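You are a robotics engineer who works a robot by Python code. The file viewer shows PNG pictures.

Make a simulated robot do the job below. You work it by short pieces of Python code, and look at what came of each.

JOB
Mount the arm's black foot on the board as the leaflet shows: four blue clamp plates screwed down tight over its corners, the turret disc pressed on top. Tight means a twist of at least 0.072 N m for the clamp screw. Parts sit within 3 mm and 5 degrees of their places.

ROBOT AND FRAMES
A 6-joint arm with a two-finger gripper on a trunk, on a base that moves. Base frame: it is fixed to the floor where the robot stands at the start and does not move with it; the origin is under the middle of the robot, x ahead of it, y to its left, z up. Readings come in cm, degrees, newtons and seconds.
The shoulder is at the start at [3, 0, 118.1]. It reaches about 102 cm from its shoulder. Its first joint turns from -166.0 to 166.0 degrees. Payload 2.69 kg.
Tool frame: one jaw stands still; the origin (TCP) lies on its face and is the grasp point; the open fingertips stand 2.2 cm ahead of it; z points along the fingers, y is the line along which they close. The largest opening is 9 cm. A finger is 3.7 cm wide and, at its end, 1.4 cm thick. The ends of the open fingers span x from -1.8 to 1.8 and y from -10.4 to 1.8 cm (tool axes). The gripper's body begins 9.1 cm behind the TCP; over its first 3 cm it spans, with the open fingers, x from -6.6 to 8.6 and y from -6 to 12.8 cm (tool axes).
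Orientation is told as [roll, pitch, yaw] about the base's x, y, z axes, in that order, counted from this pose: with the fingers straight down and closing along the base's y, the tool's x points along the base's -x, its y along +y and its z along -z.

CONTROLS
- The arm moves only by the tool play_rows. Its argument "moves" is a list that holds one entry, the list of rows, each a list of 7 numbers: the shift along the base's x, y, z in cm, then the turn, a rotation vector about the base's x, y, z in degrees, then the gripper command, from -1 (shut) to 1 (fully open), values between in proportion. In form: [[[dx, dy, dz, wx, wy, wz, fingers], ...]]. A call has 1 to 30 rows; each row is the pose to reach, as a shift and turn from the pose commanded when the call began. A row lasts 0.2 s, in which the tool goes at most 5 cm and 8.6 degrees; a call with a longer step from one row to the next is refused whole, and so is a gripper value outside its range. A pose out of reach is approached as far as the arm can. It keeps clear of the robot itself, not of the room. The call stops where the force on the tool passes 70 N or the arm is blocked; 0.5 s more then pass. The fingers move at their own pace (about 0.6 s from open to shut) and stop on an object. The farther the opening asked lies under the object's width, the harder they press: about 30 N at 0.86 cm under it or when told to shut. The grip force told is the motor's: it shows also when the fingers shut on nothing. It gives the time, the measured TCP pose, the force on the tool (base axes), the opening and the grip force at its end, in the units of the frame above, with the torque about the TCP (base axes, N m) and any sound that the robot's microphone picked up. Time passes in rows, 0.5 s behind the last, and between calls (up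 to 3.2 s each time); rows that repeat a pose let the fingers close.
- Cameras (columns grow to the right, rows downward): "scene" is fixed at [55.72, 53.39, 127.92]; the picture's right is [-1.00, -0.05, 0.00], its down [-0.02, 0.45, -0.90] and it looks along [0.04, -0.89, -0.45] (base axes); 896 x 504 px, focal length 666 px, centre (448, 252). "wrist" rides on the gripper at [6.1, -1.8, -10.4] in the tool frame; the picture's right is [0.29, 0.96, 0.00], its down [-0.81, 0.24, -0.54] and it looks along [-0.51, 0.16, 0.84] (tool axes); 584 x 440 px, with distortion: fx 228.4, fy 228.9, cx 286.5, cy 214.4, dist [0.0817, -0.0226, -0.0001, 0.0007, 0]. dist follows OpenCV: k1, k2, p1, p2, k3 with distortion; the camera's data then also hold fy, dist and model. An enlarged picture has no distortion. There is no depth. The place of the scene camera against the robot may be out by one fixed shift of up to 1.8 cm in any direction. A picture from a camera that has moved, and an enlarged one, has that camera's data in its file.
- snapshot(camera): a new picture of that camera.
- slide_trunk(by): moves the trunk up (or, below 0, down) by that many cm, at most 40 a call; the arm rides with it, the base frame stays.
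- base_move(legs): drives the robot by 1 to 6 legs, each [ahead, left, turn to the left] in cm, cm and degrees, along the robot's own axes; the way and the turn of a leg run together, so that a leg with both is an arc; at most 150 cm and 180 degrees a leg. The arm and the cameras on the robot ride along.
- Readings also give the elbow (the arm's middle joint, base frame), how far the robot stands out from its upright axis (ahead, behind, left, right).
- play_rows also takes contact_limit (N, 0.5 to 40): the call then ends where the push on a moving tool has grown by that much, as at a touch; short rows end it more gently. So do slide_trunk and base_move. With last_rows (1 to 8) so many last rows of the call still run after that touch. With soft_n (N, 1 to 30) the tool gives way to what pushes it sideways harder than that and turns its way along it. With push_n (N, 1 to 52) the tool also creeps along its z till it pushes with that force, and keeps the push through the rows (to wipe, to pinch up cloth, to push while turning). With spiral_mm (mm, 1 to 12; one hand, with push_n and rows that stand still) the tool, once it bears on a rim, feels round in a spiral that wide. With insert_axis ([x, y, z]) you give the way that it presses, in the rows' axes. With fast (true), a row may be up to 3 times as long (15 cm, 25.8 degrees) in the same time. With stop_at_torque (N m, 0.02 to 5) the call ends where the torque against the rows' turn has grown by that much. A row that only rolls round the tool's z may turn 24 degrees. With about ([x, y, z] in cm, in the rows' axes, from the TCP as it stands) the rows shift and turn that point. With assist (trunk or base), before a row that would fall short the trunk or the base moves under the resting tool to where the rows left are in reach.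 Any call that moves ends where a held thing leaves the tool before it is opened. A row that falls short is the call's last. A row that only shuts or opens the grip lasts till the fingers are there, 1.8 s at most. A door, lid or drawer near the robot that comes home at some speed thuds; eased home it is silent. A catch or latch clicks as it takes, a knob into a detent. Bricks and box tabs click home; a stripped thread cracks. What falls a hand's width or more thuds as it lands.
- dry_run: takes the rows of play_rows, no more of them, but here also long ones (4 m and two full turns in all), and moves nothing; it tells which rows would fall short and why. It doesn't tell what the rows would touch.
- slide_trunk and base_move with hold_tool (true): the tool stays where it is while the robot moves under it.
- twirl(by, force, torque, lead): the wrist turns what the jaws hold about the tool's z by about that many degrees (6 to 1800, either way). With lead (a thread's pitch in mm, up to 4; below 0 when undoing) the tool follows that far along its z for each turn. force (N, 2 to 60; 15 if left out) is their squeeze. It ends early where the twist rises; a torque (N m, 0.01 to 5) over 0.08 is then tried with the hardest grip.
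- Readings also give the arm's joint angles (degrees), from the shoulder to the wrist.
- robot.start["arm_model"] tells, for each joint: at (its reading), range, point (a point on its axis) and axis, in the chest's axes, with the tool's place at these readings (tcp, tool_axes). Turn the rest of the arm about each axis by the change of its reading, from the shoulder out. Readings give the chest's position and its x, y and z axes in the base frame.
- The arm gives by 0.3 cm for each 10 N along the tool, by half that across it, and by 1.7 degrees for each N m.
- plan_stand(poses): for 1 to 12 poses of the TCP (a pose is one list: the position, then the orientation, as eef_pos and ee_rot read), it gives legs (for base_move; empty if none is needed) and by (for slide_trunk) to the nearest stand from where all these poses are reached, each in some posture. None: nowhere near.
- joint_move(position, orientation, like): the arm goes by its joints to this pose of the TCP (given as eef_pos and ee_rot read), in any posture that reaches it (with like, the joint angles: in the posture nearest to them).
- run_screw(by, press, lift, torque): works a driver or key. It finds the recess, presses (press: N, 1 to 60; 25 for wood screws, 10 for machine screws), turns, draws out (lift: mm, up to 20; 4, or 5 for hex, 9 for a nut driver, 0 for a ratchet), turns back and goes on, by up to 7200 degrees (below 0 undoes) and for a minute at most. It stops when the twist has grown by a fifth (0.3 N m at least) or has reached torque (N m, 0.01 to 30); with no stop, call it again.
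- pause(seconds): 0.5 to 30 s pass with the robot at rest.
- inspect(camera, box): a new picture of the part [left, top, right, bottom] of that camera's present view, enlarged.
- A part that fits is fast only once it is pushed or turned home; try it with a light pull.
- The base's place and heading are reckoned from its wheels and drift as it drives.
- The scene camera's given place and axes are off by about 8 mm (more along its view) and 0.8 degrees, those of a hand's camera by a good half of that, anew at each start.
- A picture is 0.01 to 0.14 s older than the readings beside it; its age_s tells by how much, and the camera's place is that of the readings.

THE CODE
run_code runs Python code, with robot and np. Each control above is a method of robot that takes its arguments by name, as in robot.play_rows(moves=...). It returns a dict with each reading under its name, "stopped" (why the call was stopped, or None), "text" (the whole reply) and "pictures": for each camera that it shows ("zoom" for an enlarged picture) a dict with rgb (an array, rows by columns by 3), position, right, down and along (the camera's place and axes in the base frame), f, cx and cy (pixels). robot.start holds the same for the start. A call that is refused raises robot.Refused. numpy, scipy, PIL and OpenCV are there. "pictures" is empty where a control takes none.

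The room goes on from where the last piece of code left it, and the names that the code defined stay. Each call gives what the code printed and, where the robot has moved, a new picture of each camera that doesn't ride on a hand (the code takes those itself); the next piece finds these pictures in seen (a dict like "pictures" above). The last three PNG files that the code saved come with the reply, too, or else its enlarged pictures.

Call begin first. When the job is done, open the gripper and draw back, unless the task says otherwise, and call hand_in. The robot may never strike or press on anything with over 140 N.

Request:
begin()

```text
The code runs in /workdir/runs/start0.
time_s: 0.0
eef_pos: [21.52, -48.51, 105.77]
ee_rot: [-0.1, 0.1, 0.0]
wrist_force: [-0.2, 0.3, -0.2]
ft_torque: [-0.03, -0.01, -0.01]
grip_width: 8.99
grip_force: 0.0
joint angles: [69.2, 26.6, 0.0, 106.7, 0.0, 46.6, -69.2]
elbow: [10.88, -20.34, 152.67]
trunk travel left (down, up): [-25.0, 29.0]
robot x, y, heading: [0.04, -0.16, -0.0]
stands out: [29.3, 27.0, 27.0, 59.3]
chest position: [0.15, -0.29, 117.95]
chest axes: [[1.0, 0.0, -0.0013], [0.0, 1.0, 0.0024], [0.0013, -0.0024, 1.0]]
at 0 s; pictures: scene
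```

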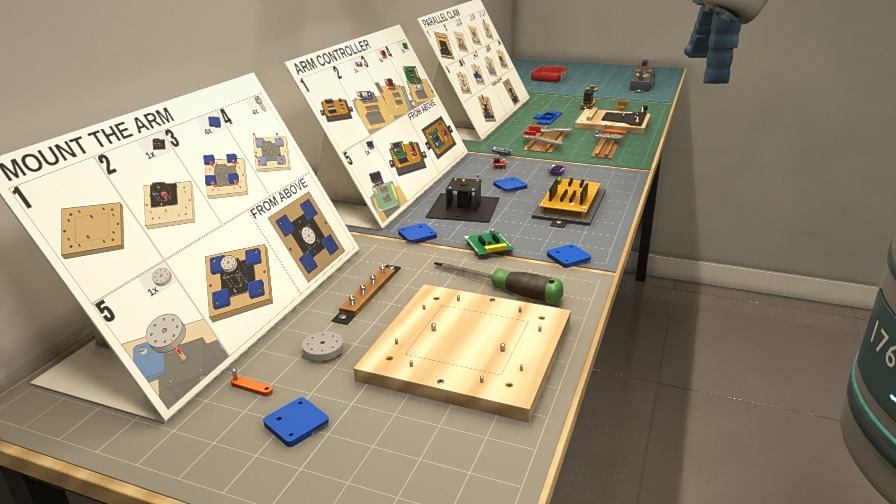

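```python
import os, json
from PIL import Image
print(os.getcwd())
print(robot.start.keys())
print(robot.start['arm_model'])
print(robot.start['text'])
def save(p,name):
    Image.fromarray(np.asarray(p['rgb']).astype(np.uint8)).save(name)
def zoom(cam,box,name=None):
    r=robot.inspect(camera=cam,box=box)
    p=r['pictures']['zoom']
    if name: save(p,name)
    return p
z1=zoom('scene',[0,60,200,260],'z1.png')
z2=zoom('scene',[150,70,330,230],'z2.png')
z3=zoom('scene',[180,160,370,340],'z3.png')
print({k:(v if k!='rgb' else v.shape) for k,v in z1.items()})
```

```text
/workdir/runs/start0
dict_keys(['stopped', 'text', 'time_s', 'eef_pos', 'ee_rot', 'wrist_force', 'ft_torque', 'grip_width', 'grip_force', 'joint angles', 'elbow', 'trunk travel left (down, up)', 'robot x, y, heading', 'stands out', 'chest position', 'chest axes', 'pictures', 'arm_model'])
{'at': [69.16, 26.59, 0.0, 106.68, -0.02, 46.64, -69.15], 'range': [[-164.0, 164.0], [-84.0, 118.0], [0.0, 0.0], [2.0, 147.0], [-164.0, 164.0], [-115.0, 115.0], [-172.0, 172.0]], 'point': [[2.87, 0.25, -17.24], [2.84, 0.29, 0.07], [4.77, -4.78, 10.97], [10.52, -19.9, 34.63], [14.59, -30.6, 29.33], [21.21, -47.97, 11.93], [21.22, -48.0, 4.93]], 'axis': [[0.0013, -0.0024, -1.0], [0.9346, 0.3557, 0.0004], [0.0, 0.0, 0.0], [0.9346, 0.3557, 0.0004], [0.2599, -0.6822, -0.6835], [0.9345, 0.356, 0.0001], [0.0016, -0.004, -1.0]], 'slides': [False, False, False, False, False, False, False], 'tcp': [21.25, -48.06, -11.87], 'tool_axes': [[-1.0, -0.0001, -0.0016], [-0.0001, 1.0, -0.004], [0.0016, -0.004, -1.0]]}
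time_s: 0.0
eef_pos: [21.52, -48.51, 105.77]
ee_rot: [-0.1, 0.1, 0.0]
wrist_force: [-0.2, 0.3, -0.2]
ft_torque: [-0.03, -0.01, -0.01]
grip_width: 8.99
grip_force: 0.0
joint angles: [69.2, 26.6, 0.0, 106.7, 0.0, 46.6, -69.2]
elbow: [10.88, -20.34, 152.67]
trunk travel left (down, up): [-25.0, 29.0]
robot x, y, heading: [0.04, -0.16, -0.0]
stands out: [29.3, 27.0, 27.0, 59.3]
chest position: [0.15, -0.29, 117.95]
chest axes: [[1.0, 0.0, -0.0013], [0.0, 1.0, 0.0024], [0.0013, -0.0024, 1.0]]
{'position': array([ 55.72,  53.39, 127.92]), 'right': array([-0.9988, -0.0484,  0.    ]), 'down': array([-0.0216,  0.445 , -0.8953]), 'along': array([ 0.0433, -0.8942, -0.4455]), 'f': 1678.2, 'cx': 1129.0, 'cy': 483.8, 'age_s': 0.111, 'rgb': (504, 896, 3)}
at 0 s; pictures: z1.png, z2.png, z3.png
```

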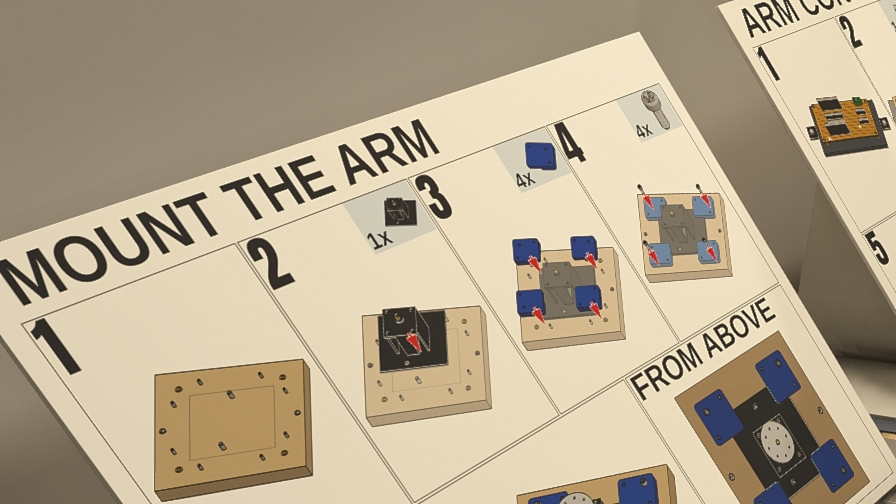

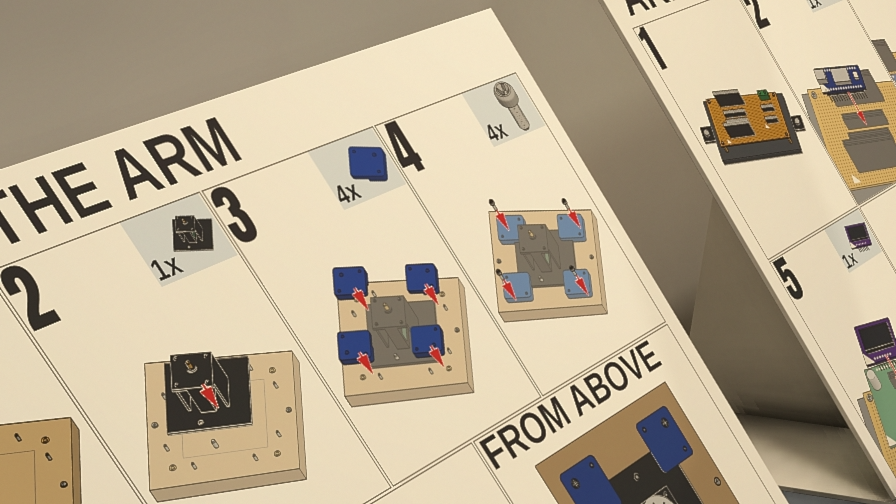

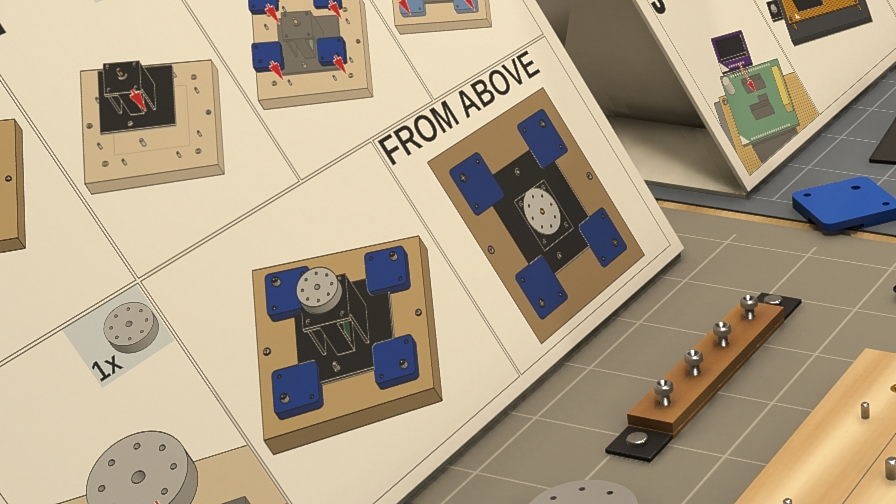

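```python
z4=zoom('scene',[340,270,590,420],'z1.png')
z5=zoom('scene',[390,160,610,290],'z2.png')
z6=zoom('scene',[200,250,420,450],'z3.png')
```

```text
at 0 s; pictures: z1.png, z2.png, z3.png
```

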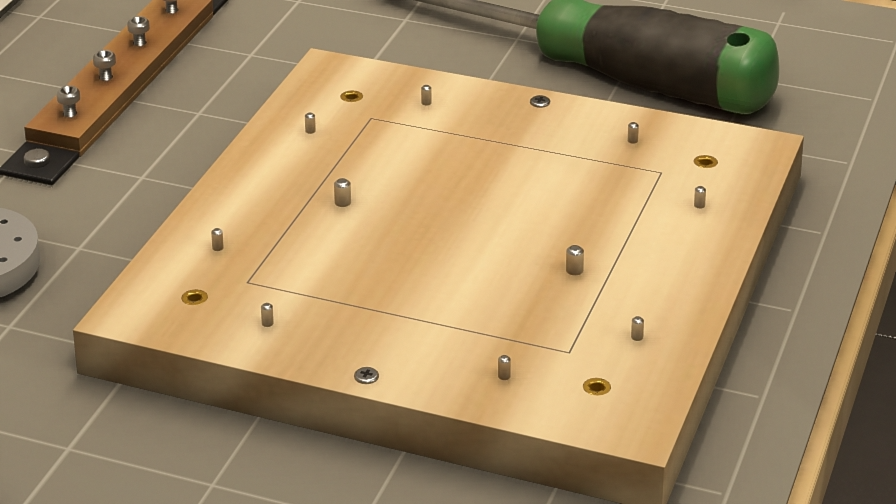

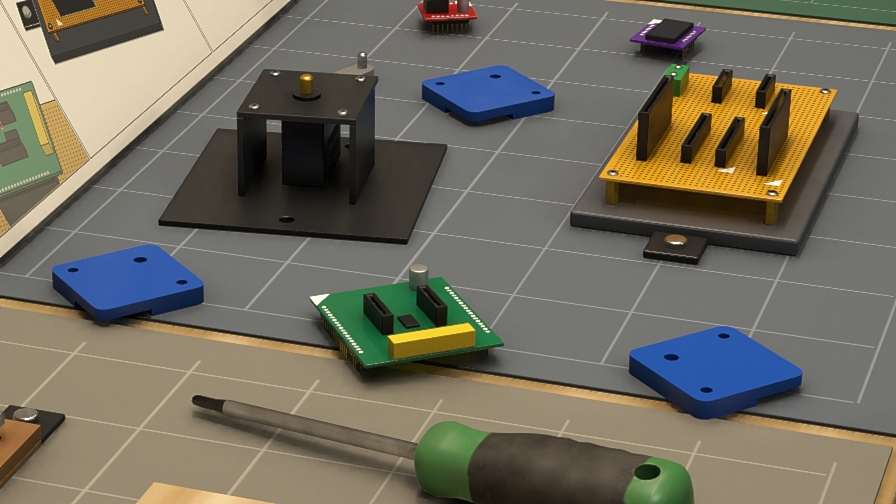

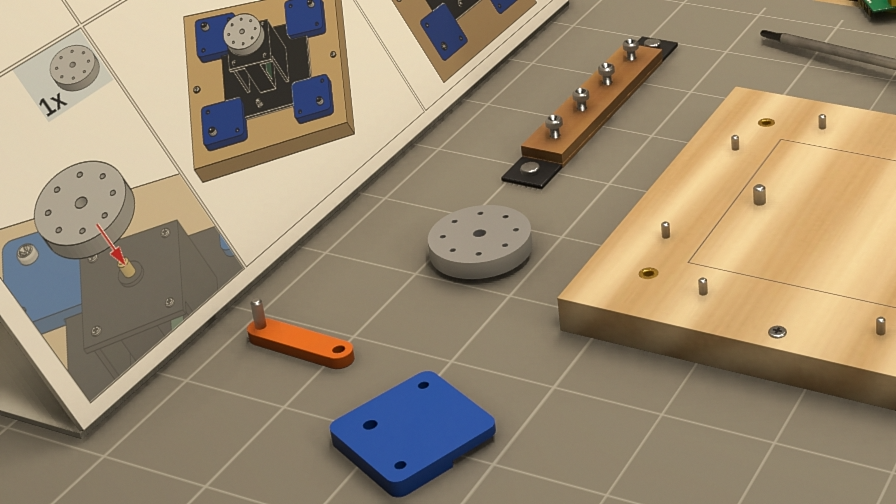

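```python
z4=zoom('scene',[90,260,250,400],'z1.png')
z5=zoom('scene',[250,180,360,290],'z2.png')
w=robot.snapshot(camera='wrist'); save(w['pictures']['wrist'],'z3.png')
print({k:(v if k!='rgb' else v.shape) for k,v in w['pictures']['wrist'].items()})
```

```text
{'position': array([ 15.46, -50.41, 116.35]), 'right': array([-2.876e-01,  9.578e-01,  1.000e-04]), 'down': array([0.8087, 0.2428, 0.5358]), 'along': array([ 0.5131,  0.1541, -0.8444]), 'f': 228.4, 'cx': 286.5, 'cy': 214.4, 'fy': 228.9, 'dist': array([ 0.0817, -0.0226, -0.0001,  0.0007,  0.    ]), 'model': 'radial', 'age_s': 0.045, 'rgb': (440, 584, 3)}
at 0 s; pictures: z1.png, z2.png, z3.png
```

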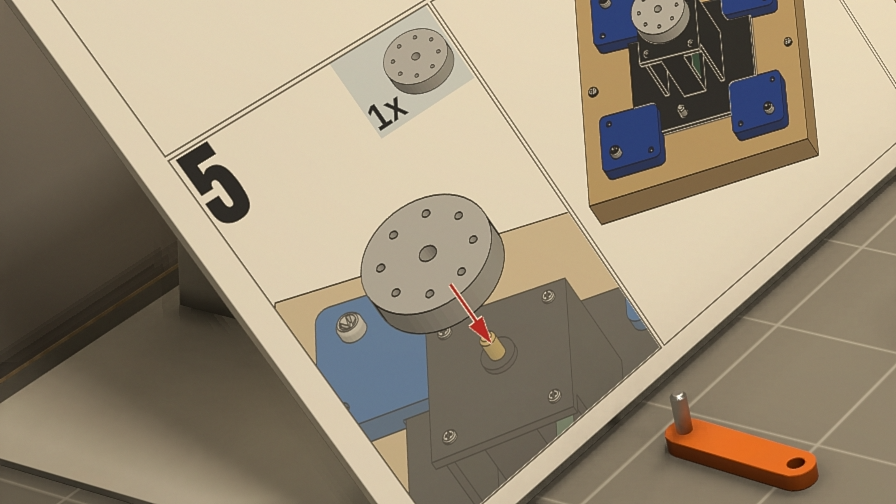

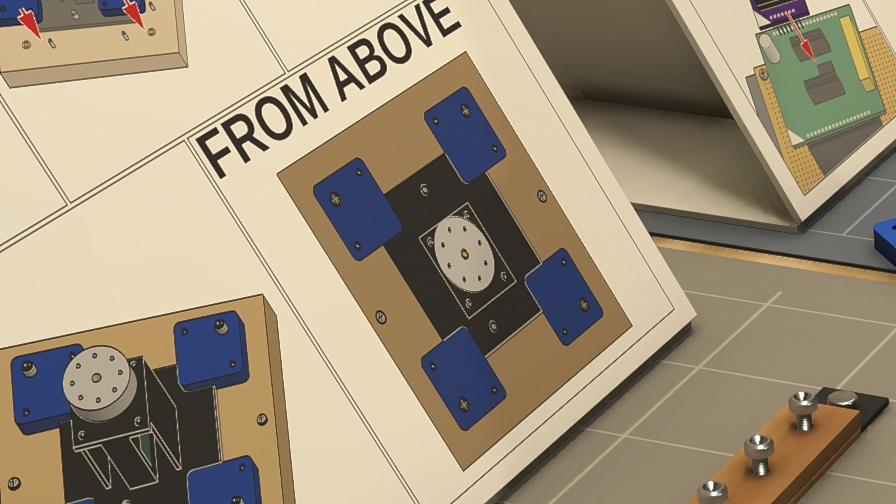

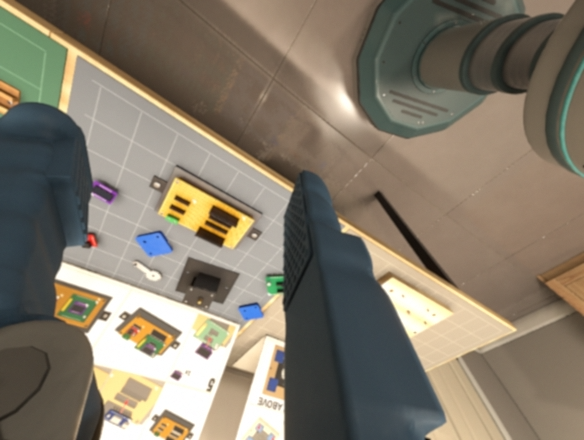

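```python
import cv2
from scipy.spatial.transform import Rotation as Rot
np.set_printoptions(precision=3,suppress=True,linewidth=150)
def ray(p,u,v):
    fy=p.get('fy',p['f'])
    if p.get('dist') is not None and np.any(np.asarray(p['dist'])!=0):
        K=np.array([[p['f'],0,p['cx']],[0,fy,p['cy']],[0,0,1.]])
        x,y=cv2.undistortPoints(np.array([[[u,v]]],float),K,np.asarray(p['dist'],float))[0,0]
    else:
        x=(u-p['cx'])/p['f']; y=(v-p['cy'])/fy
    d=np.asarray(p['along'])+x*np.asarray(p['right'])+y*np.asarray(p['down'])
    return np.asarray(p['position'],float),d/np.linalg.norm(d)
def onz(p,u,v,z):
    o,d=ray(p,u,v); return o+d*(z-o[2])/d[2]
def proj(p,P):
    P=np.atleast_2d(np.asarray(P,float))-np.asarray(p['position'])
    X=P@np.asarray(p['right']);Y=P@np.asarray(p['down']);Z=P@np.asarray(p['along'])
    x=X/Z;y=Y/Z
    if p.get('dist') is not None:
        k1,k2,p1,p2,k3=p['dist']; r2=x*x+y*y; s=1+k1*r2+k2*r2**2+k3*r2**3
        x,y=x*s+2*p1*x*y+p2*(r2+2*x*x), y*s+p1*(r2+2*y*y)+2*p2*x*y
    return np.stack([p['cx']+p['f']*x,p['cy']+p.get('fy',p['f'])*y],1)
def tri(obs):
    A=np.zeros((3,3));b=np.zeros(3);rs=[]
    for p,u,v in obs:
        o,d=ray(p,u,v);M=np.eye(3)-np.outer(d,d);A+=M;b+=M@o;rs.append((o,M))
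    X=np.linalg.solve(A,b)
    return X,[round(float(np.linalg.norm(M@(X-o))),3) for o,M in rs]
S0=robot.start['pictures']['scene']; W0=w['pictures']['wrist']
print(tri([(S0,511,183),(W0,154,243)]))
print(tri([(S0,417,231),(W0,251,311)]))
print(tri([(S0,557,170),(W0,103,191)]))
```

```text
(array([ 49.263, -66.088,  82.945]), [0.436, 0.436])
(array([ 65.222, -44.57 ,  82.333]), [0.519, 0.519])
(array([ 39.965, -73.107,  83.341]), [0.322, 0.322])
at 0 s; pictures: none, as the robot has not moved
```

```python
for n,(u,v,z) in dict(b1=(427,285,84),b2=(571,309,84),b3=(530,408,84),b4=(355,368,84),foot=(463,207,82),shaft=(463,181,86.5),pA=(296,419,83),pB=(417,231,83),pC=(569,254,83),pD=(511,183,83),disc=(322,343,83.3),s1=(352,297,84),s4=(384,265,84),tip=(434,263,83),butt=(563,293,83.7),leafL=(166,420,82),leafR=(358,251,82),leaf2L=(383,228,82),leaf2R=(468,152,82),edge1=(540,503,82),edge2=(686,68,82),orange=(252,385,82.3),green=(489,243,83)).items():
    print(n,onz(S0,u,v,z))
```

```text
b1 [ 62.33  -24.668  84.   ]
b2 [ 43.69  -19.376  84.   ]
b3 [50.04   0.038 84.   ]
b4 [68.792 -5.755 84.   ]
foot [ 58.375 -56.978  82.   ]
shaft [ 58.454 -58.158  86.5  ]
pA [73.543  1.66  83.   ]
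pB [ 65.459 -44.141  83.   ]
pC [ 41.866 -36.979  83.   ]
pD [ 49.487 -66.936  83.   ]
disc [ 73.739 -11.379  83.3  ]
s1 [ 71.848 -21.011  84.   ]
s4 [ 68.893 -30.173  84.   ]
tip [ 61.96 -33.06  83.  ]
butt [ 44.193 -23.914  83.7  ]
leafL [87.237  1.306 82.   ]
leafR [ 74.154 -38.452  82.   ]
leaf2L [ 71.45  -47.233  82.   ]
leaf2R [ 58.163 -88.689  82.   ]
edge1 [49.69  10.387 82.   ]
edge2 [ -15.579 -186.335   82.   ]
orange [80.049 -4.419 82.3  ]
green [ 53.865 -40.222  83.   ]
at 0 s; pictures: none, as the robot has not moved
```

```python
r=robot.base_move(legs=[[0,0,-18.4],[8,-10,0]])
print(r['text'])
```

```text
time_s: 2.6
eef_pos: [10.0, -65.01, 105.79]
ee_rot: [0.2, 0.2, -17.8]
wrist_force: [0.1, 0.3, -0.7]
ft_torque: [0.0, -0.03, -0.02]
grip_width: 8.99
grip_force: 0.1
joint angles: [69.1, 26.7, 0.0, 106.5, -0.1, 46.8, -69.1]
elbow: [8.77, -34.86, 152.34]
trunk travel left (down, up): [-25.0, 29.0]
robot x, y, heading: [4.87, -12.24, -17.8]
stands out: [29.4, 27.0, 27.0, 59.4]
chest position: [4.49, -12.38, 118.1]
chest axes: [[0.9519, -0.3063, -0.0016], [0.3063, 0.9519, 0.0028], [0.0006, -0.0032, 1.0]]
at 3 s; pictures: scene
```

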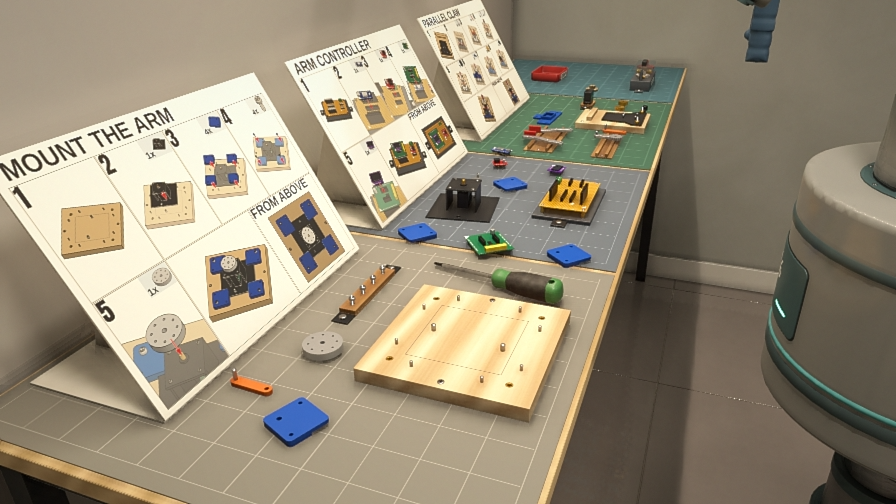

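```python
R0=np.diag([-1.,1,-1])
ST={'r':r,'g':1.0}
def Rof(rpy): return Rot.from_euler('xyz',rpy,degrees=True).as_matrix()@R0
def rpyof(R): return Rot.from_matrix(R@R0.T).as_euler('xyz',degrees=True)
def upd(r):
    if 'eef_pos' in r: ST['r']=r
    return r
def pos(): return np.array(ST['r']['eef_pos'],float)
def rot(): return Rof(ST['r']['ee_rot'])
def brief(r=None):
    r=r or ST['r']
    extra=[l for l in r['text'].split('\n') if not any(l.startswith(k) for k in ['time_s','eef_pos','ee_rot','wrist_force','ft_torque','grip_width','grip_force','joint angles','elbow','trunk travel','robot x','stands out','chest '])]
    print('t',r['time_s'],'p',r['eef_pos'],'r',r['ee_rot'],'F',r['wrist_force'],'T',r['ft_torque'],'w',r['grip_width'],'gf',r['grip_force'],'| stop:',r['stopped'],extra if extra else '')
def gval(wd): return float(np.clip(wd/9*2-1,-1,1))
def mkrows(dp,dw,g,step=3.0,astep=7.0,hold=0):
    dp=np.asarray(dp,float);dw=np.asarray(dw,float)
    n=max(1,int(np.ceil(max(np.linalg.norm(dp)/step,np.linalg.norm(dw)/astep))))
    rows=[list(dp*(i+1)/n)+list(dw*(i+1)/n)+[g] for i in range(n)]
    return rows+[rows[-1]]*hold
def play(rows,**kw):
    rows=[[float(x) for x in q] for q in rows]
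    ST['g']=rows[-1][6]
    return upd(robot.play_rows(moves=[rows],**kw))
def rel(dp=(0,0,0),dw=(0,0,0),g=None,step=3.0,astep=7.0,hold=0,**kw):
    g=ST['g'] if g is None else g
    dp=np.asarray(dp,float);dw=np.asarray(dw,float)
    n=max(np.linalg.norm(dp)/step,np.linalg.norm(dw)/astep)
    k=int(np.ceil((n+1e-9)/(29-hold))) or 1
    for i in range(k):
        r=play(mkrows(dp/k,dw/k,g,step,astep,hold),**kw)
        if r['stopped']: break
    return r
def delta(P,R=None):
    dw=np.zeros(3) if R is None else Rot.from_matrix(R@rot().T).as_rotvec(degrees=True)
    return np.asarray(P,float)-pos(),dw
def goto(P,rpy=None,g=None,fix=0,**kw):
    R=None if rpy is None else (Rof(rpy) if np.ndim(rpy)==1 else rpy)
    dp,dw=delta(P,R)
    r=rel(dp,dw,g,**kw)
    for i in range(fix):
        if r['stopped']: break
        dp,dw=delta(P,R)
        if np.linalg.norm(dp)<0.025 and np.linalg.norm(dw)<0.2: break
        r=rel(dp,dw,g,hold=1)
    return r
def snap(name=None,cam='wrist'):
    r=robot.snapshot(camera=cam); p=r['pictures'][cam]
    if name: save(p,name)
    return p
r=goto([38,-45,106],[0,0,-18]); brief()
r=goto([50,-12,100],[0,0,-18],fix=1); brief(); print(r['joint angles'], r['pictures'].keys())
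W1=snap('z1.png')
```

```text
t 6.3 p [38.04, -44.69, 106.06] r [-0.1, -0.2, -18.0] F [-0.1, -0.4, -0.5] T [0.0, -0.01, 0.0] w 8.99 gf 0.0 | stop: None ["joints allow a turn about the tool's z of: [200.0, -140.0]"]
t 10.1 p [50.09, -11.93, 100.0] r [0.3, 0.2, -18.4] F [-1.2, -0.1, 0.3] T [-0.03, 0.01, 0.02] w 8.99 gf 0.1 | stop: None ["joints allow a turn about the tool's z of: [150.0, -190.0]"]
[-19.0, 23.1, 0.0, 125.6, 0.7, 31.2, 18.9] dict_keys([])
at 10 s; pictures: scene, z1.png
```

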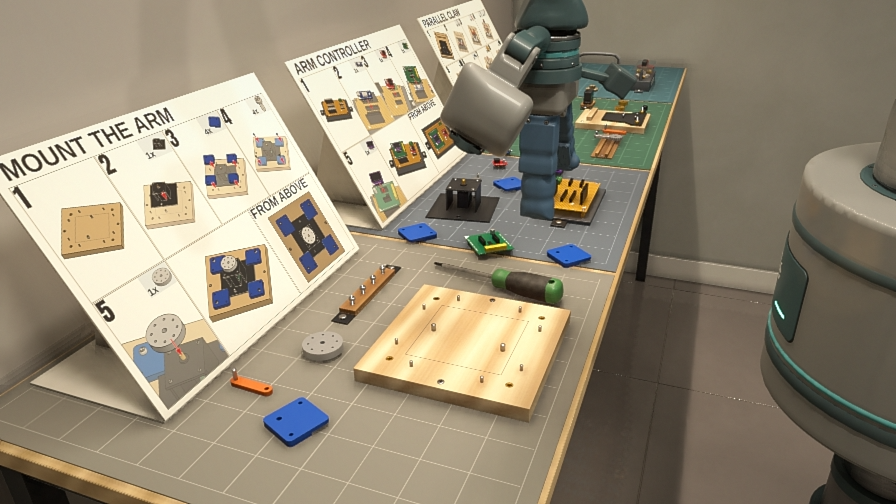

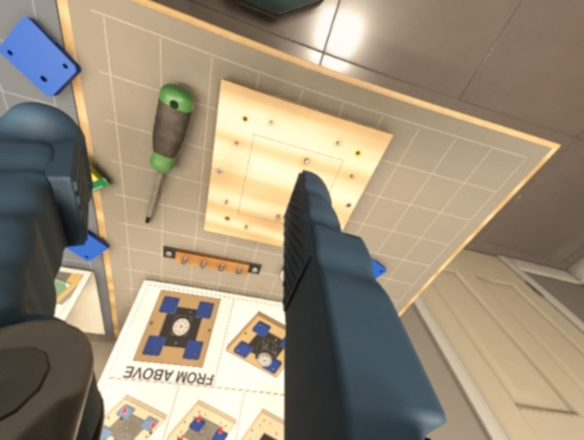

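```python
r=goto([52,-5,100],[0,0,-90],fix=1); brief()
c=proj(S0,pos())[0]; print(c)
box=[int(c[0]-120),int(c[1]-180),int(c[0]+200),int(c[1]+50)]
G={}
for i,(wd) in enumerate([9,4,0]):
    r=rel(g=gval(wd),hold=3); brief()
    G[wd]=(zoom('scene',box,f'z{i+1}.png'),pos(),rot(),snap())
```

```text
t 13.3 p [51.91, -4.93, 99.98] r [0.0, 0.5, -89.8] F [-0.2, -0.2, -0.6] T [0.03, 0.01, 0.02] w 8.99 gf 0.0 | stop: None ["joints allow a turn about the tool's z of: [70.0, -270.0]"]
[516.511 243.158]
t 14.2 p [51.94, -4.93, 99.99] r [0.0, 0.5, -89.8] F [0.3, 0.1, 0.4] T [0.01, 0.01, -0.03] w 8.99 gf 0.0 | stop: None ['mean force: [-0.09, -0.22, -0.15]', "joints allow a turn about the tool's z of: [70.0, -270.0]"]
t 15.6 p [52.03, -4.92, 99.93] r [-0.1, 0.3, -89.9] F [-0.6, -0.7, -0.1] T [0.0, 0.01, 0.0] w 3.93 gf 0.0 | stop: None ['mean force: [-0.06, -0.09, -0.12]', "joints allow a turn about the tool's z of: [70.0, -270.0]"]
t 16.8 p [52.05, -4.96, 99.9] r [0.3, 0.3, -89.9] F [0.6, -0.6, 0.1] T [0.03, 0.0, 0.01] w 0.0 gf 23.6 | stop: None ['mean force: [-0.04, 0.12, 0.04]', "joints allow a turn about the tool's z of: [70.0, -270.0]"]
at 17 s; pictures: scene, z1.png, z2.png, z3.png
```

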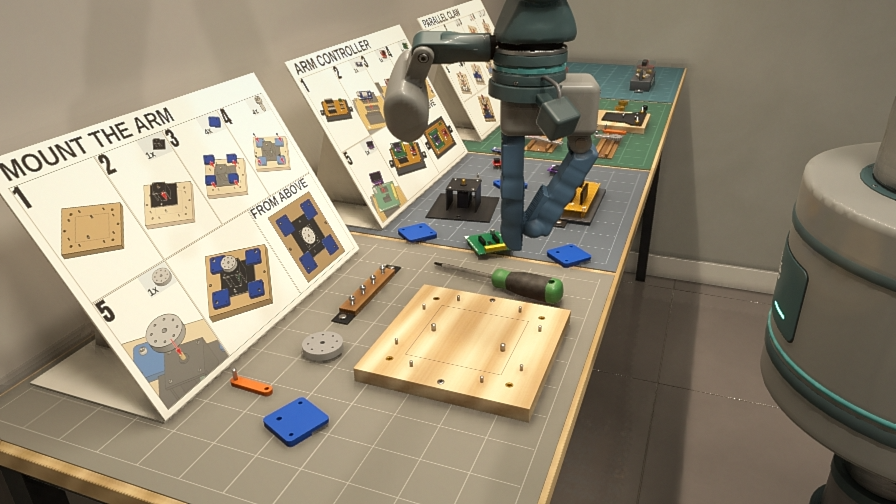

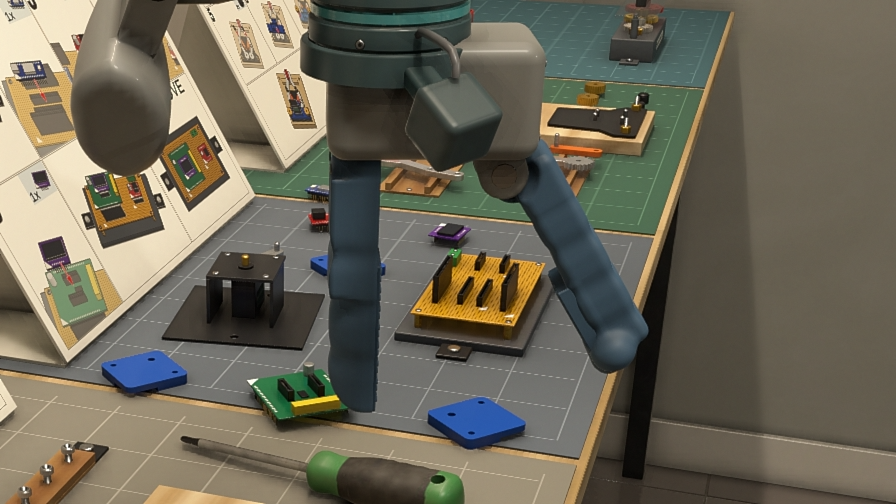

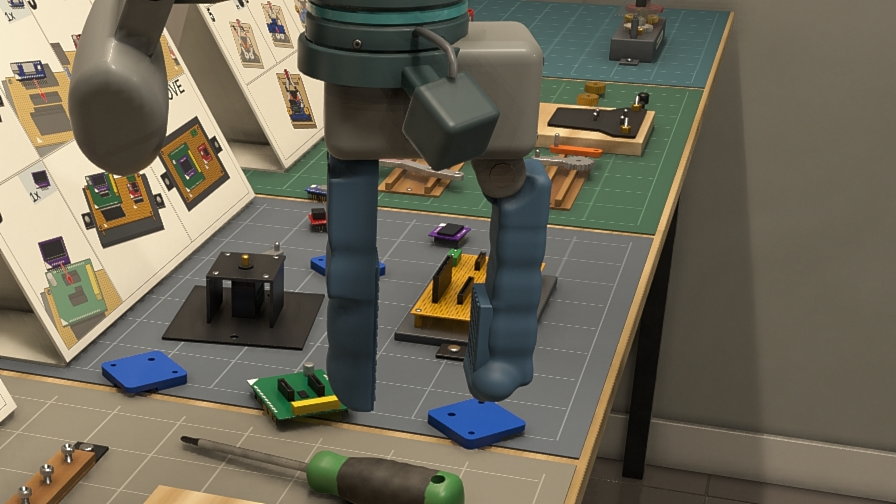

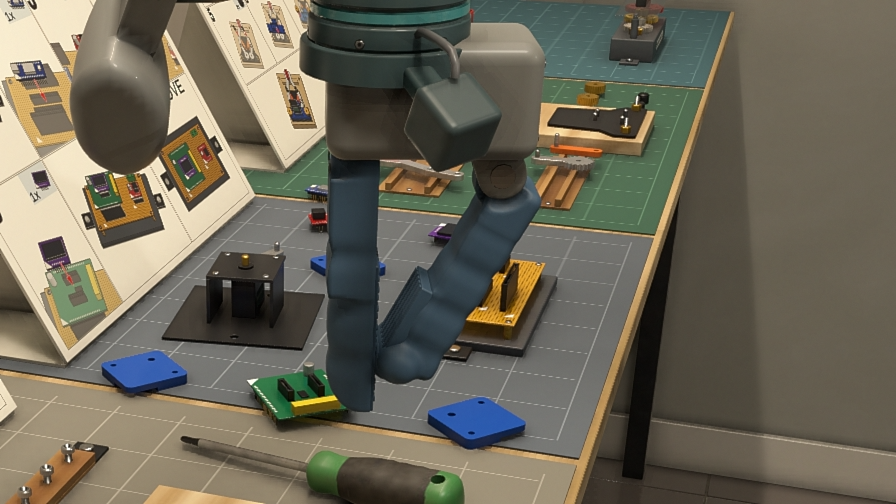

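```python
Rv=Rot.from_rotvec([25,0,0],degrees=True).as_matrix()@Rof([0,0,-90])
r=goto([54,8,107],Rv,fix=1); brief()
c=proj(S0,pos())[0]; print(c)
box=[int(c[0]-50),int(c[1]-55),int(c[0]+130),int(c[1]+46)]
G2={}
for i,(wd) in enumerate([0.7,3.2,4.6]):
    r=rel(g=gval(wd),hold=3); brief()
    p=zoom('scene',box)
    G2[wd]=(p,pos(),rot(),snap())
    im=p['rgb'].copy()
    for y in range(-6,3):
        a,b=proj(p,[pos()+rot()@np.array([0,y,-3]),pos()+rot()@np.array([0,y,3])]); cv2.line(im,tuple(a.astype(int)),tuple(b.astype(int)),(255,0,0) if y==0 else (255,255,0),1)
    for z in range(-3,4):
        a,b=proj(p,[pos()+rot()@np.array([0,-6,z]),pos()+rot()@np.array([0,2,z])]); cv2.line(im,tuple(a.astype(int)),tuple(b.astype(int)),(255,0,0) if z==0 else (255,255,0),1)
    Image.fromarray(im).save(f'z{i+1}.png')
```

```text
t 20.3 p [54.01, 7.95, 107.01] r [0.2, 24.9, -89.9] F [0.9, -0.5, -0.5] T [0.0, -0.03, 0.02] w 0.0 gf 22.8 | stop: None ["joints allow a turn about the tool's z of: [90.0, -240.0]"]
[500.176 232.462]
t 21.6 p [54.07, 7.97, 106.95] r [0.1, 24.8, -89.9] F [0.4, 0.0, -0.2] T [0.01, 0.0, 0.01] w 0.82 gf 0.1 | stop: None ['mean force: [-0.07, 0.05, 0.04]', "joints allow a turn about the tool's z of: [90.0, -240.0]"]
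t 22.8 p [53.91, 7.97, 106.95] r [-0.2, 24.8, -89.9] F [0.0, -0.4, 0.0] T [0.02, 0.01, 0.01] w 3.2 gf 0.0 | stop: None ['mean force: [-0.05, -0.07, -0.2]', "joints allow a turn about the tool's z of: [90.0, -240.0]"]
t 24.0 p [53.95, 8.01, 106.9] r [-0.1, 25.3, -90.0] F [0.1, -0.5, -1.1] T [0.05, -0.03, 0.03] w 4.6 gf 0.1 | stop: None ['mean force: [-0.26, 0.28, 0.02]', "joints allow a turn about the tool's z of: [90.0, -240.0]"]
at 24 s; pictures: scene, z1.png, z2.png, z3.png
```

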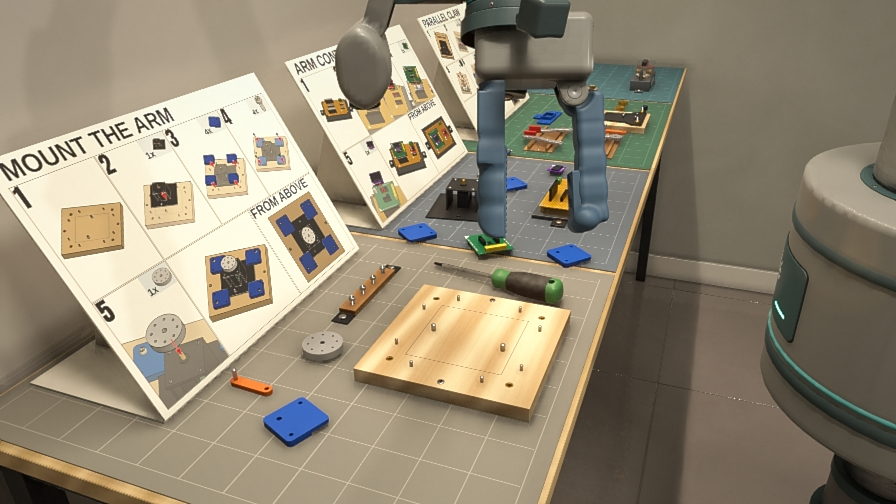

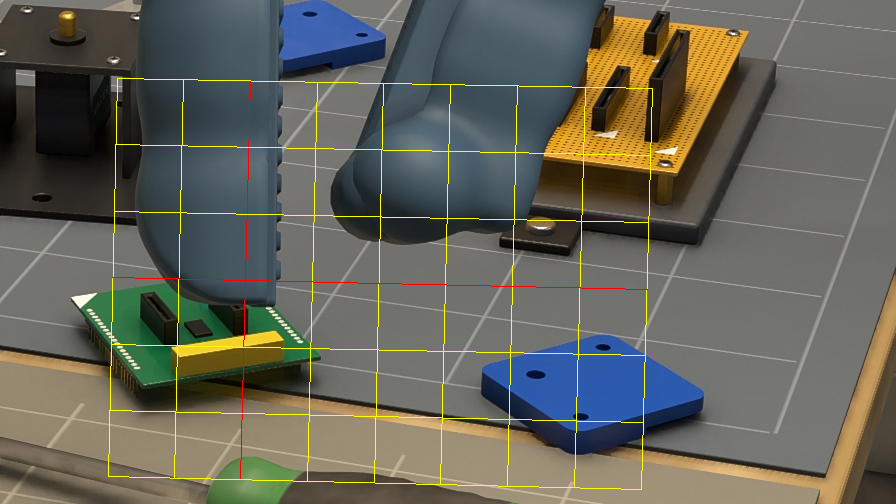

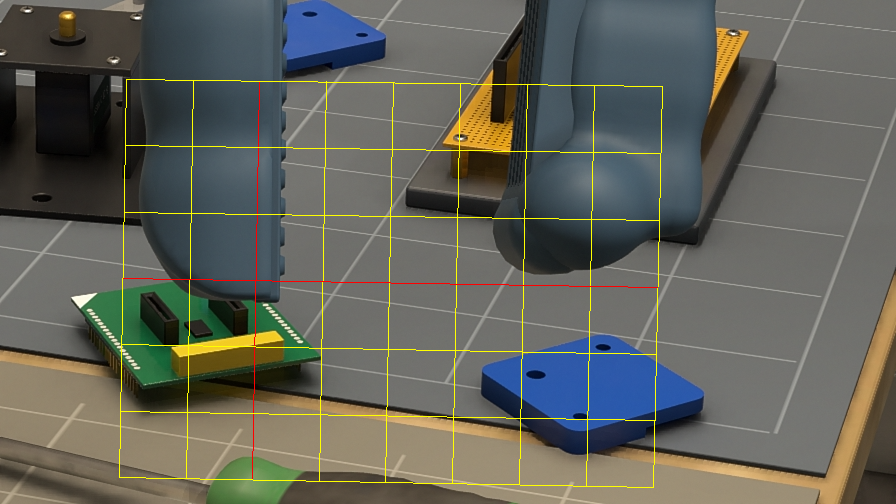

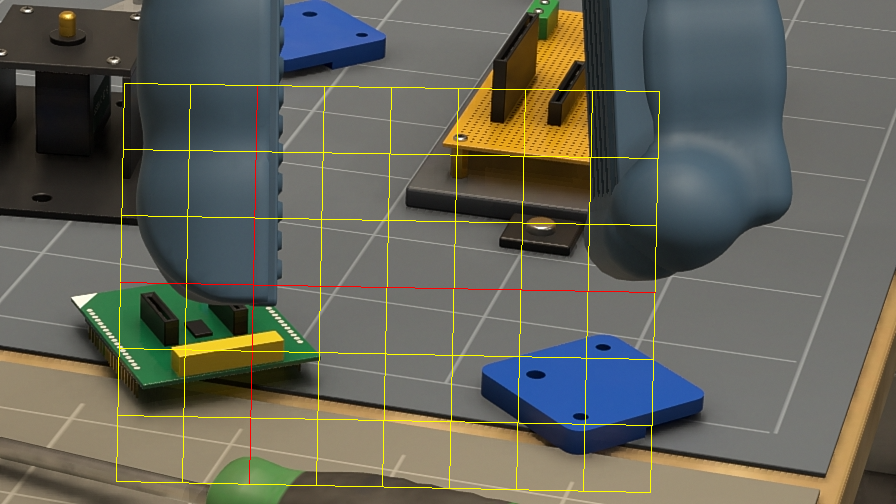

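```python
r=rel(g=gval(0.8),hold=3); brief()
p=zoom('wrist',[170,130,400,330],'z1.png'); print({k:(v if k!='rgb' else v.shape) for k,v in p.items()})
Wt=(p,pos(),rot())
print(proj(p,[pos()+rot()@np.array(q) for q in [(0,0,0),(0,0,2.2),(1.8,0,2.2),(-1.8,0,2.2)]]))
# face the moving jaw to the camera
Rv=Rot.from_rotvec([25,0,0],degrees=True).as_matrix()@Rof([0,0,-180])
r=goto([54,8,107],Rv,fix=1); brief()
c=proj(S0,pos())[0]
box=[int(c[0]-90),int(c[1]-75),int(c[0]+90),int(c[1]+26)]
zoom('scene',box,'z2.png')
```

```text
t 25.4 p [53.93, 7.93, 106.92] r [0.4, 25.3, -89.9] F [-0.5, -0.8, 0.1] T [0.01, 0.0, 0.0] w 0.82 gf 0.1 | stop: None ['mean force: [0.08, 0.0, 0.04]', "joints allow a turn about the tool's z of: [90.0, -240.0]"]
{'position': array([ 52.04,   8.99, 119.05]), 'right': array([0.956, 0.263, 0.128]), 'down': array([ 0.245, -0.959,  0.143]), 'along': array([ 0.16 , -0.105, -0.982]), 'f': 514.4, 'cx': 295.4, 'cy': 187.7, 'age_s': 0.025, 'rgb': (443, 584, 3)}
[[294.6   177.08 ]
 [294.944 135.557]
 [315.237  75.552]
 [277.143 188.195]]
t 29.0 p [53.99, 8.03, 107.2] r [-25.0, 0.2, 179.9] F [-0.1, 0.3, -0.5] T [0.01, -0.02, -0.03] w 0.82 gf 0.1 | stop: None ["joints allow a turn about the tool's z of: [0.0, -330.0]"]
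at 29 s; pictures: scene, z1.png, z2.png
```

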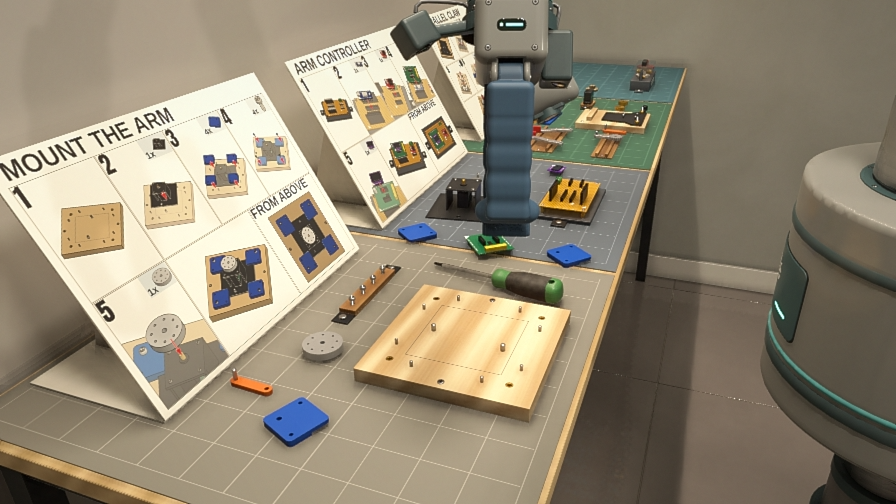

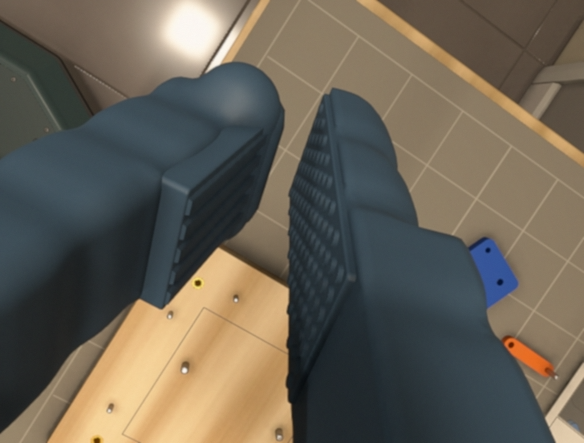

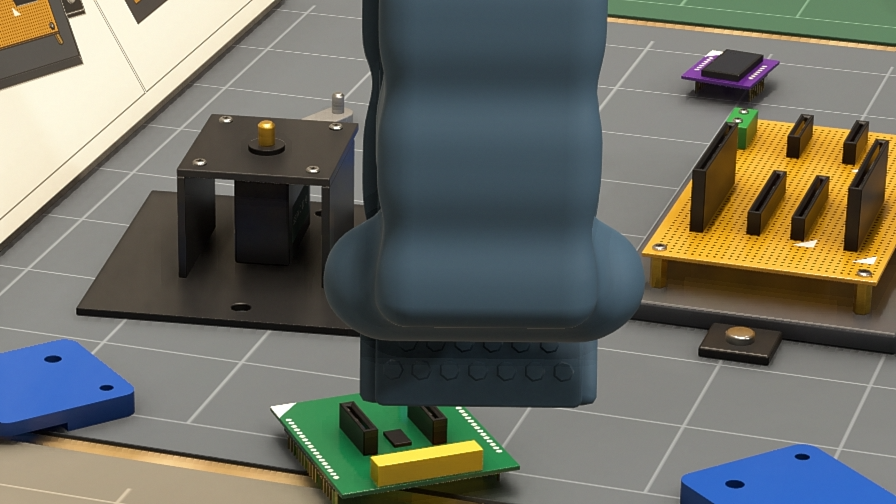

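```python
r=goto([48,-12,104],[0,0,-18],g=1.0); brief()
a=zoom('scene',[325,255,405,330],'z1.png'); print(a['f'])
b=zoom('scene',[222,380,372,464],'z2.png'); print(b['f'])
c=zoom('scene',[390,165,540,249],'z3.png'); print(c['f'])
SZ={'rack':a,'pA':b,'foot':c}
```

```text
t 34.3 p [47.99, -12.06, 103.84] r [-0.4, -0.1, -18.1] F [0.0, 0.8, -0.1] T [-0.03, -0.03, 0.0] w 9.01 gf 0.1 | stop: None ["joints allow a turn about the tool's z of: [150.0, -190.0]"]
4475.2
3978.0
3978.0
at 34 s; pictures: scene, z1.png, z2.png, z3.png
```

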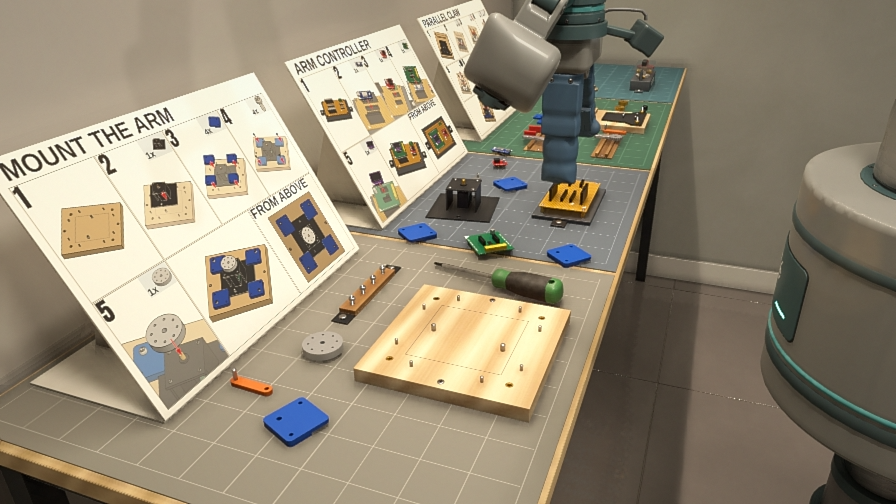

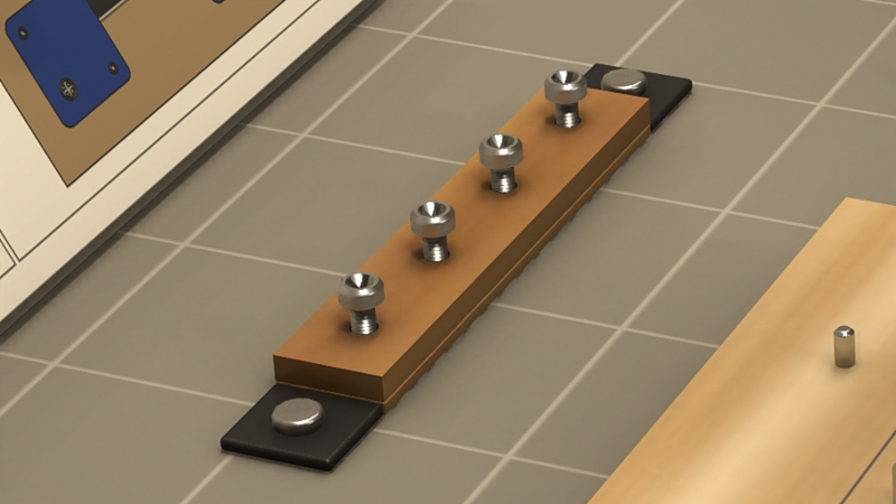

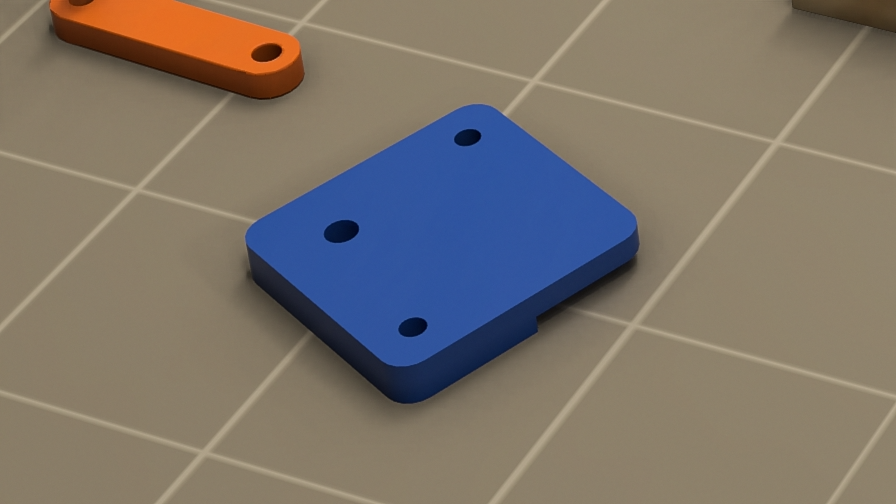

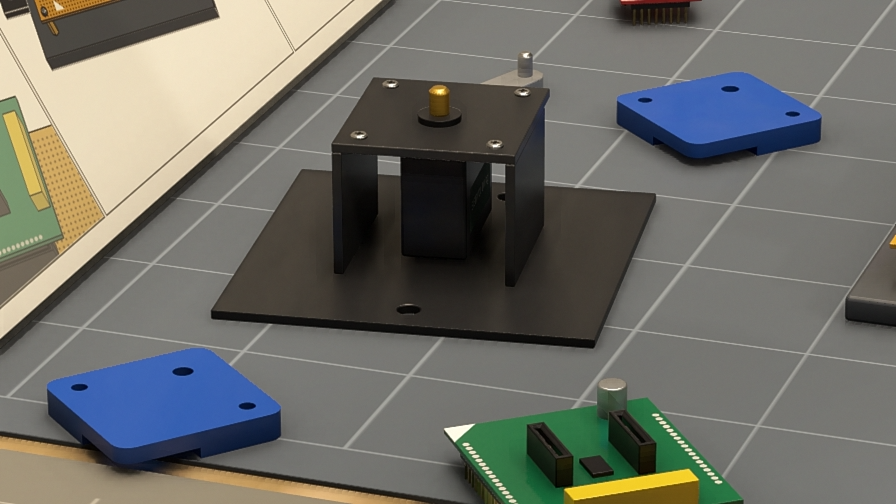

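```python
import time
def zoomat(cam,P,zf=4,name=None,base=None):
    """zoom centred on a base-frame point"""
    if cam=='wrist':
        Rt=rot(); 
        base=dict(W0); base['position']=pos()+Rt@CAMp; base['right']=Rt@CAMR[:,0]; base['down']=Rt@CAMR[:,1]; base['along']=Rt@CAMR[:,2]
        Wd,Hd=584,440
    else: base=SC; Wd,Hd=896,504
    u,v=proj(base,P)[0]
    hw,hh=Wd/zf/2,Hd/zf/2
    u=np.clip(u,hw,Wd-hw);v=np.clip(v,hh,Hd-hh)
    p=zoom(cam,[int(round(u-hw)),int(round(v-hh)),int(round(u+hw)),int(round(v+hh))],name)
    p['tp']=pos();p['tR']=rot()
    return p
SC=dict(S0)
p=snap(); 
CAMR=rot().T@np.stack([p['right'],p['down'],p['along']],1); CAMp=rot().T@(p['position']-pos()); print(CAMR,CAMp)
r=goto([50,-8,98],[0,0,-18]); brief()
t=time.time()
p=snap('z1.png')
q=zoomat('wrist',[56,-12.4,83],2.2,'z2.png'); print(time.time()-t)
```

```text
[[ 0.289 -0.808 -0.514]
 [ 0.957  0.243  0.156]
 [-0.001 -0.537  0.844]] [  6.136  -1.811 -10.498]
t 35.3 p [49.87, -8.05, 98.19] r [0.0, 0.3, -18.1] F [0.1, 0.1, 0.0] T [0.03, -0.02, 0.0] w 9.01 gf 0.0 | stop: None ["joints allow a turn about the tool's z of: [150.0, -190.0]"]
1.8792486190795898
at 35 s; pictures: scene, z1.png, z2.png
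```

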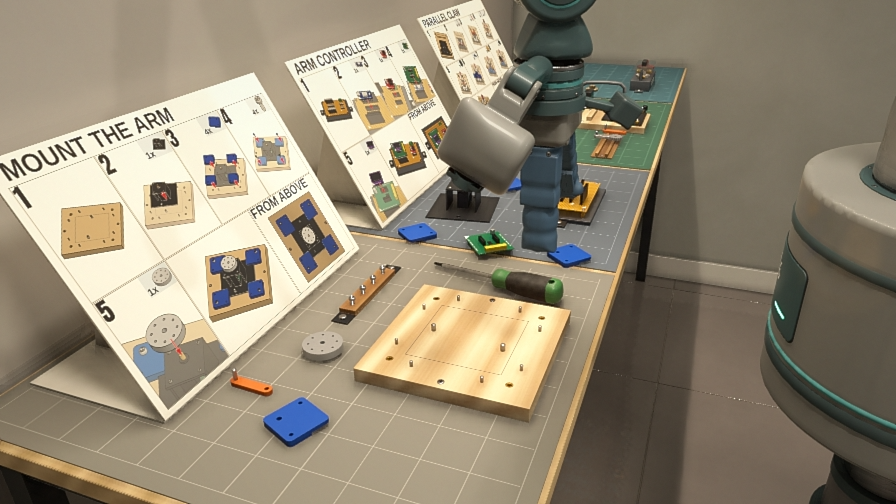

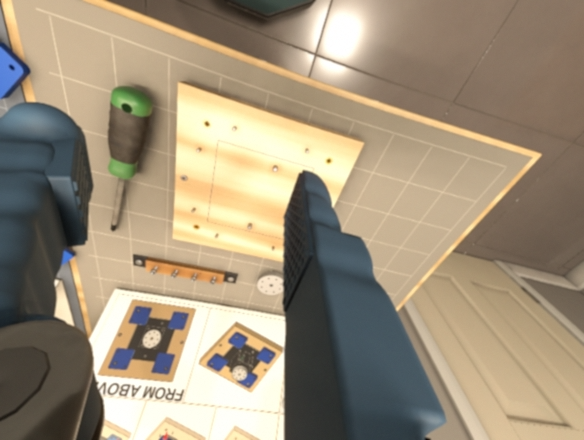

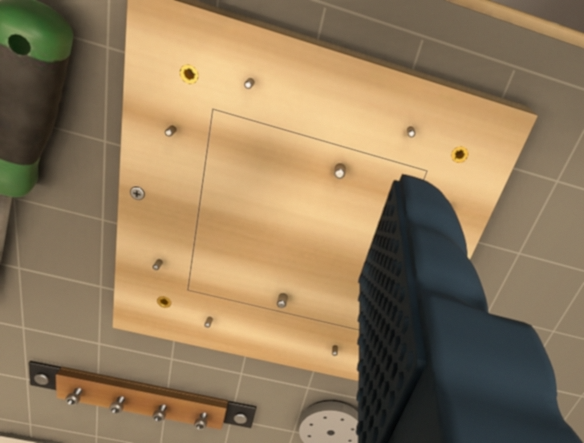

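```python
ins=[onz(q,*uv,83.5) for uv in [(189,74),(460,154),(164,302)]]
print(ins)
print(tri([(q,189,74),(S0,542,318)]),tri([(q,460,154),(S0,509,385)]),tri([(q,164,302),(S0,436,298)]))
a=zoomat('wrist',ins[0],6,'z1.png'); b=zoomat('wrist',ins[2],6,'z2.png')
print(rot().T@(a['position']-pos()))
c=zoomat('scene',onz(S0,520,330,84),6,'z3.png')
```

```text
[array([ 48.204, -16.256,  83.5  ]), array([52.358, -3.363, 83.5  ]), array([ 61.089, -20.434,  83.5  ])]
(array([ 47.806, -15.749,  84.881]), [0.146, 0.146]) (array([52.086, -3.462, 84.116]), [0.055, 0.055]) (array([ 60.657, -20.09 ,  84.505]), [0.235, 0.235])
[  6.128  -1.859 -10.528]
at 35 s; pictures: z1.png, z2.png, z3.png
```

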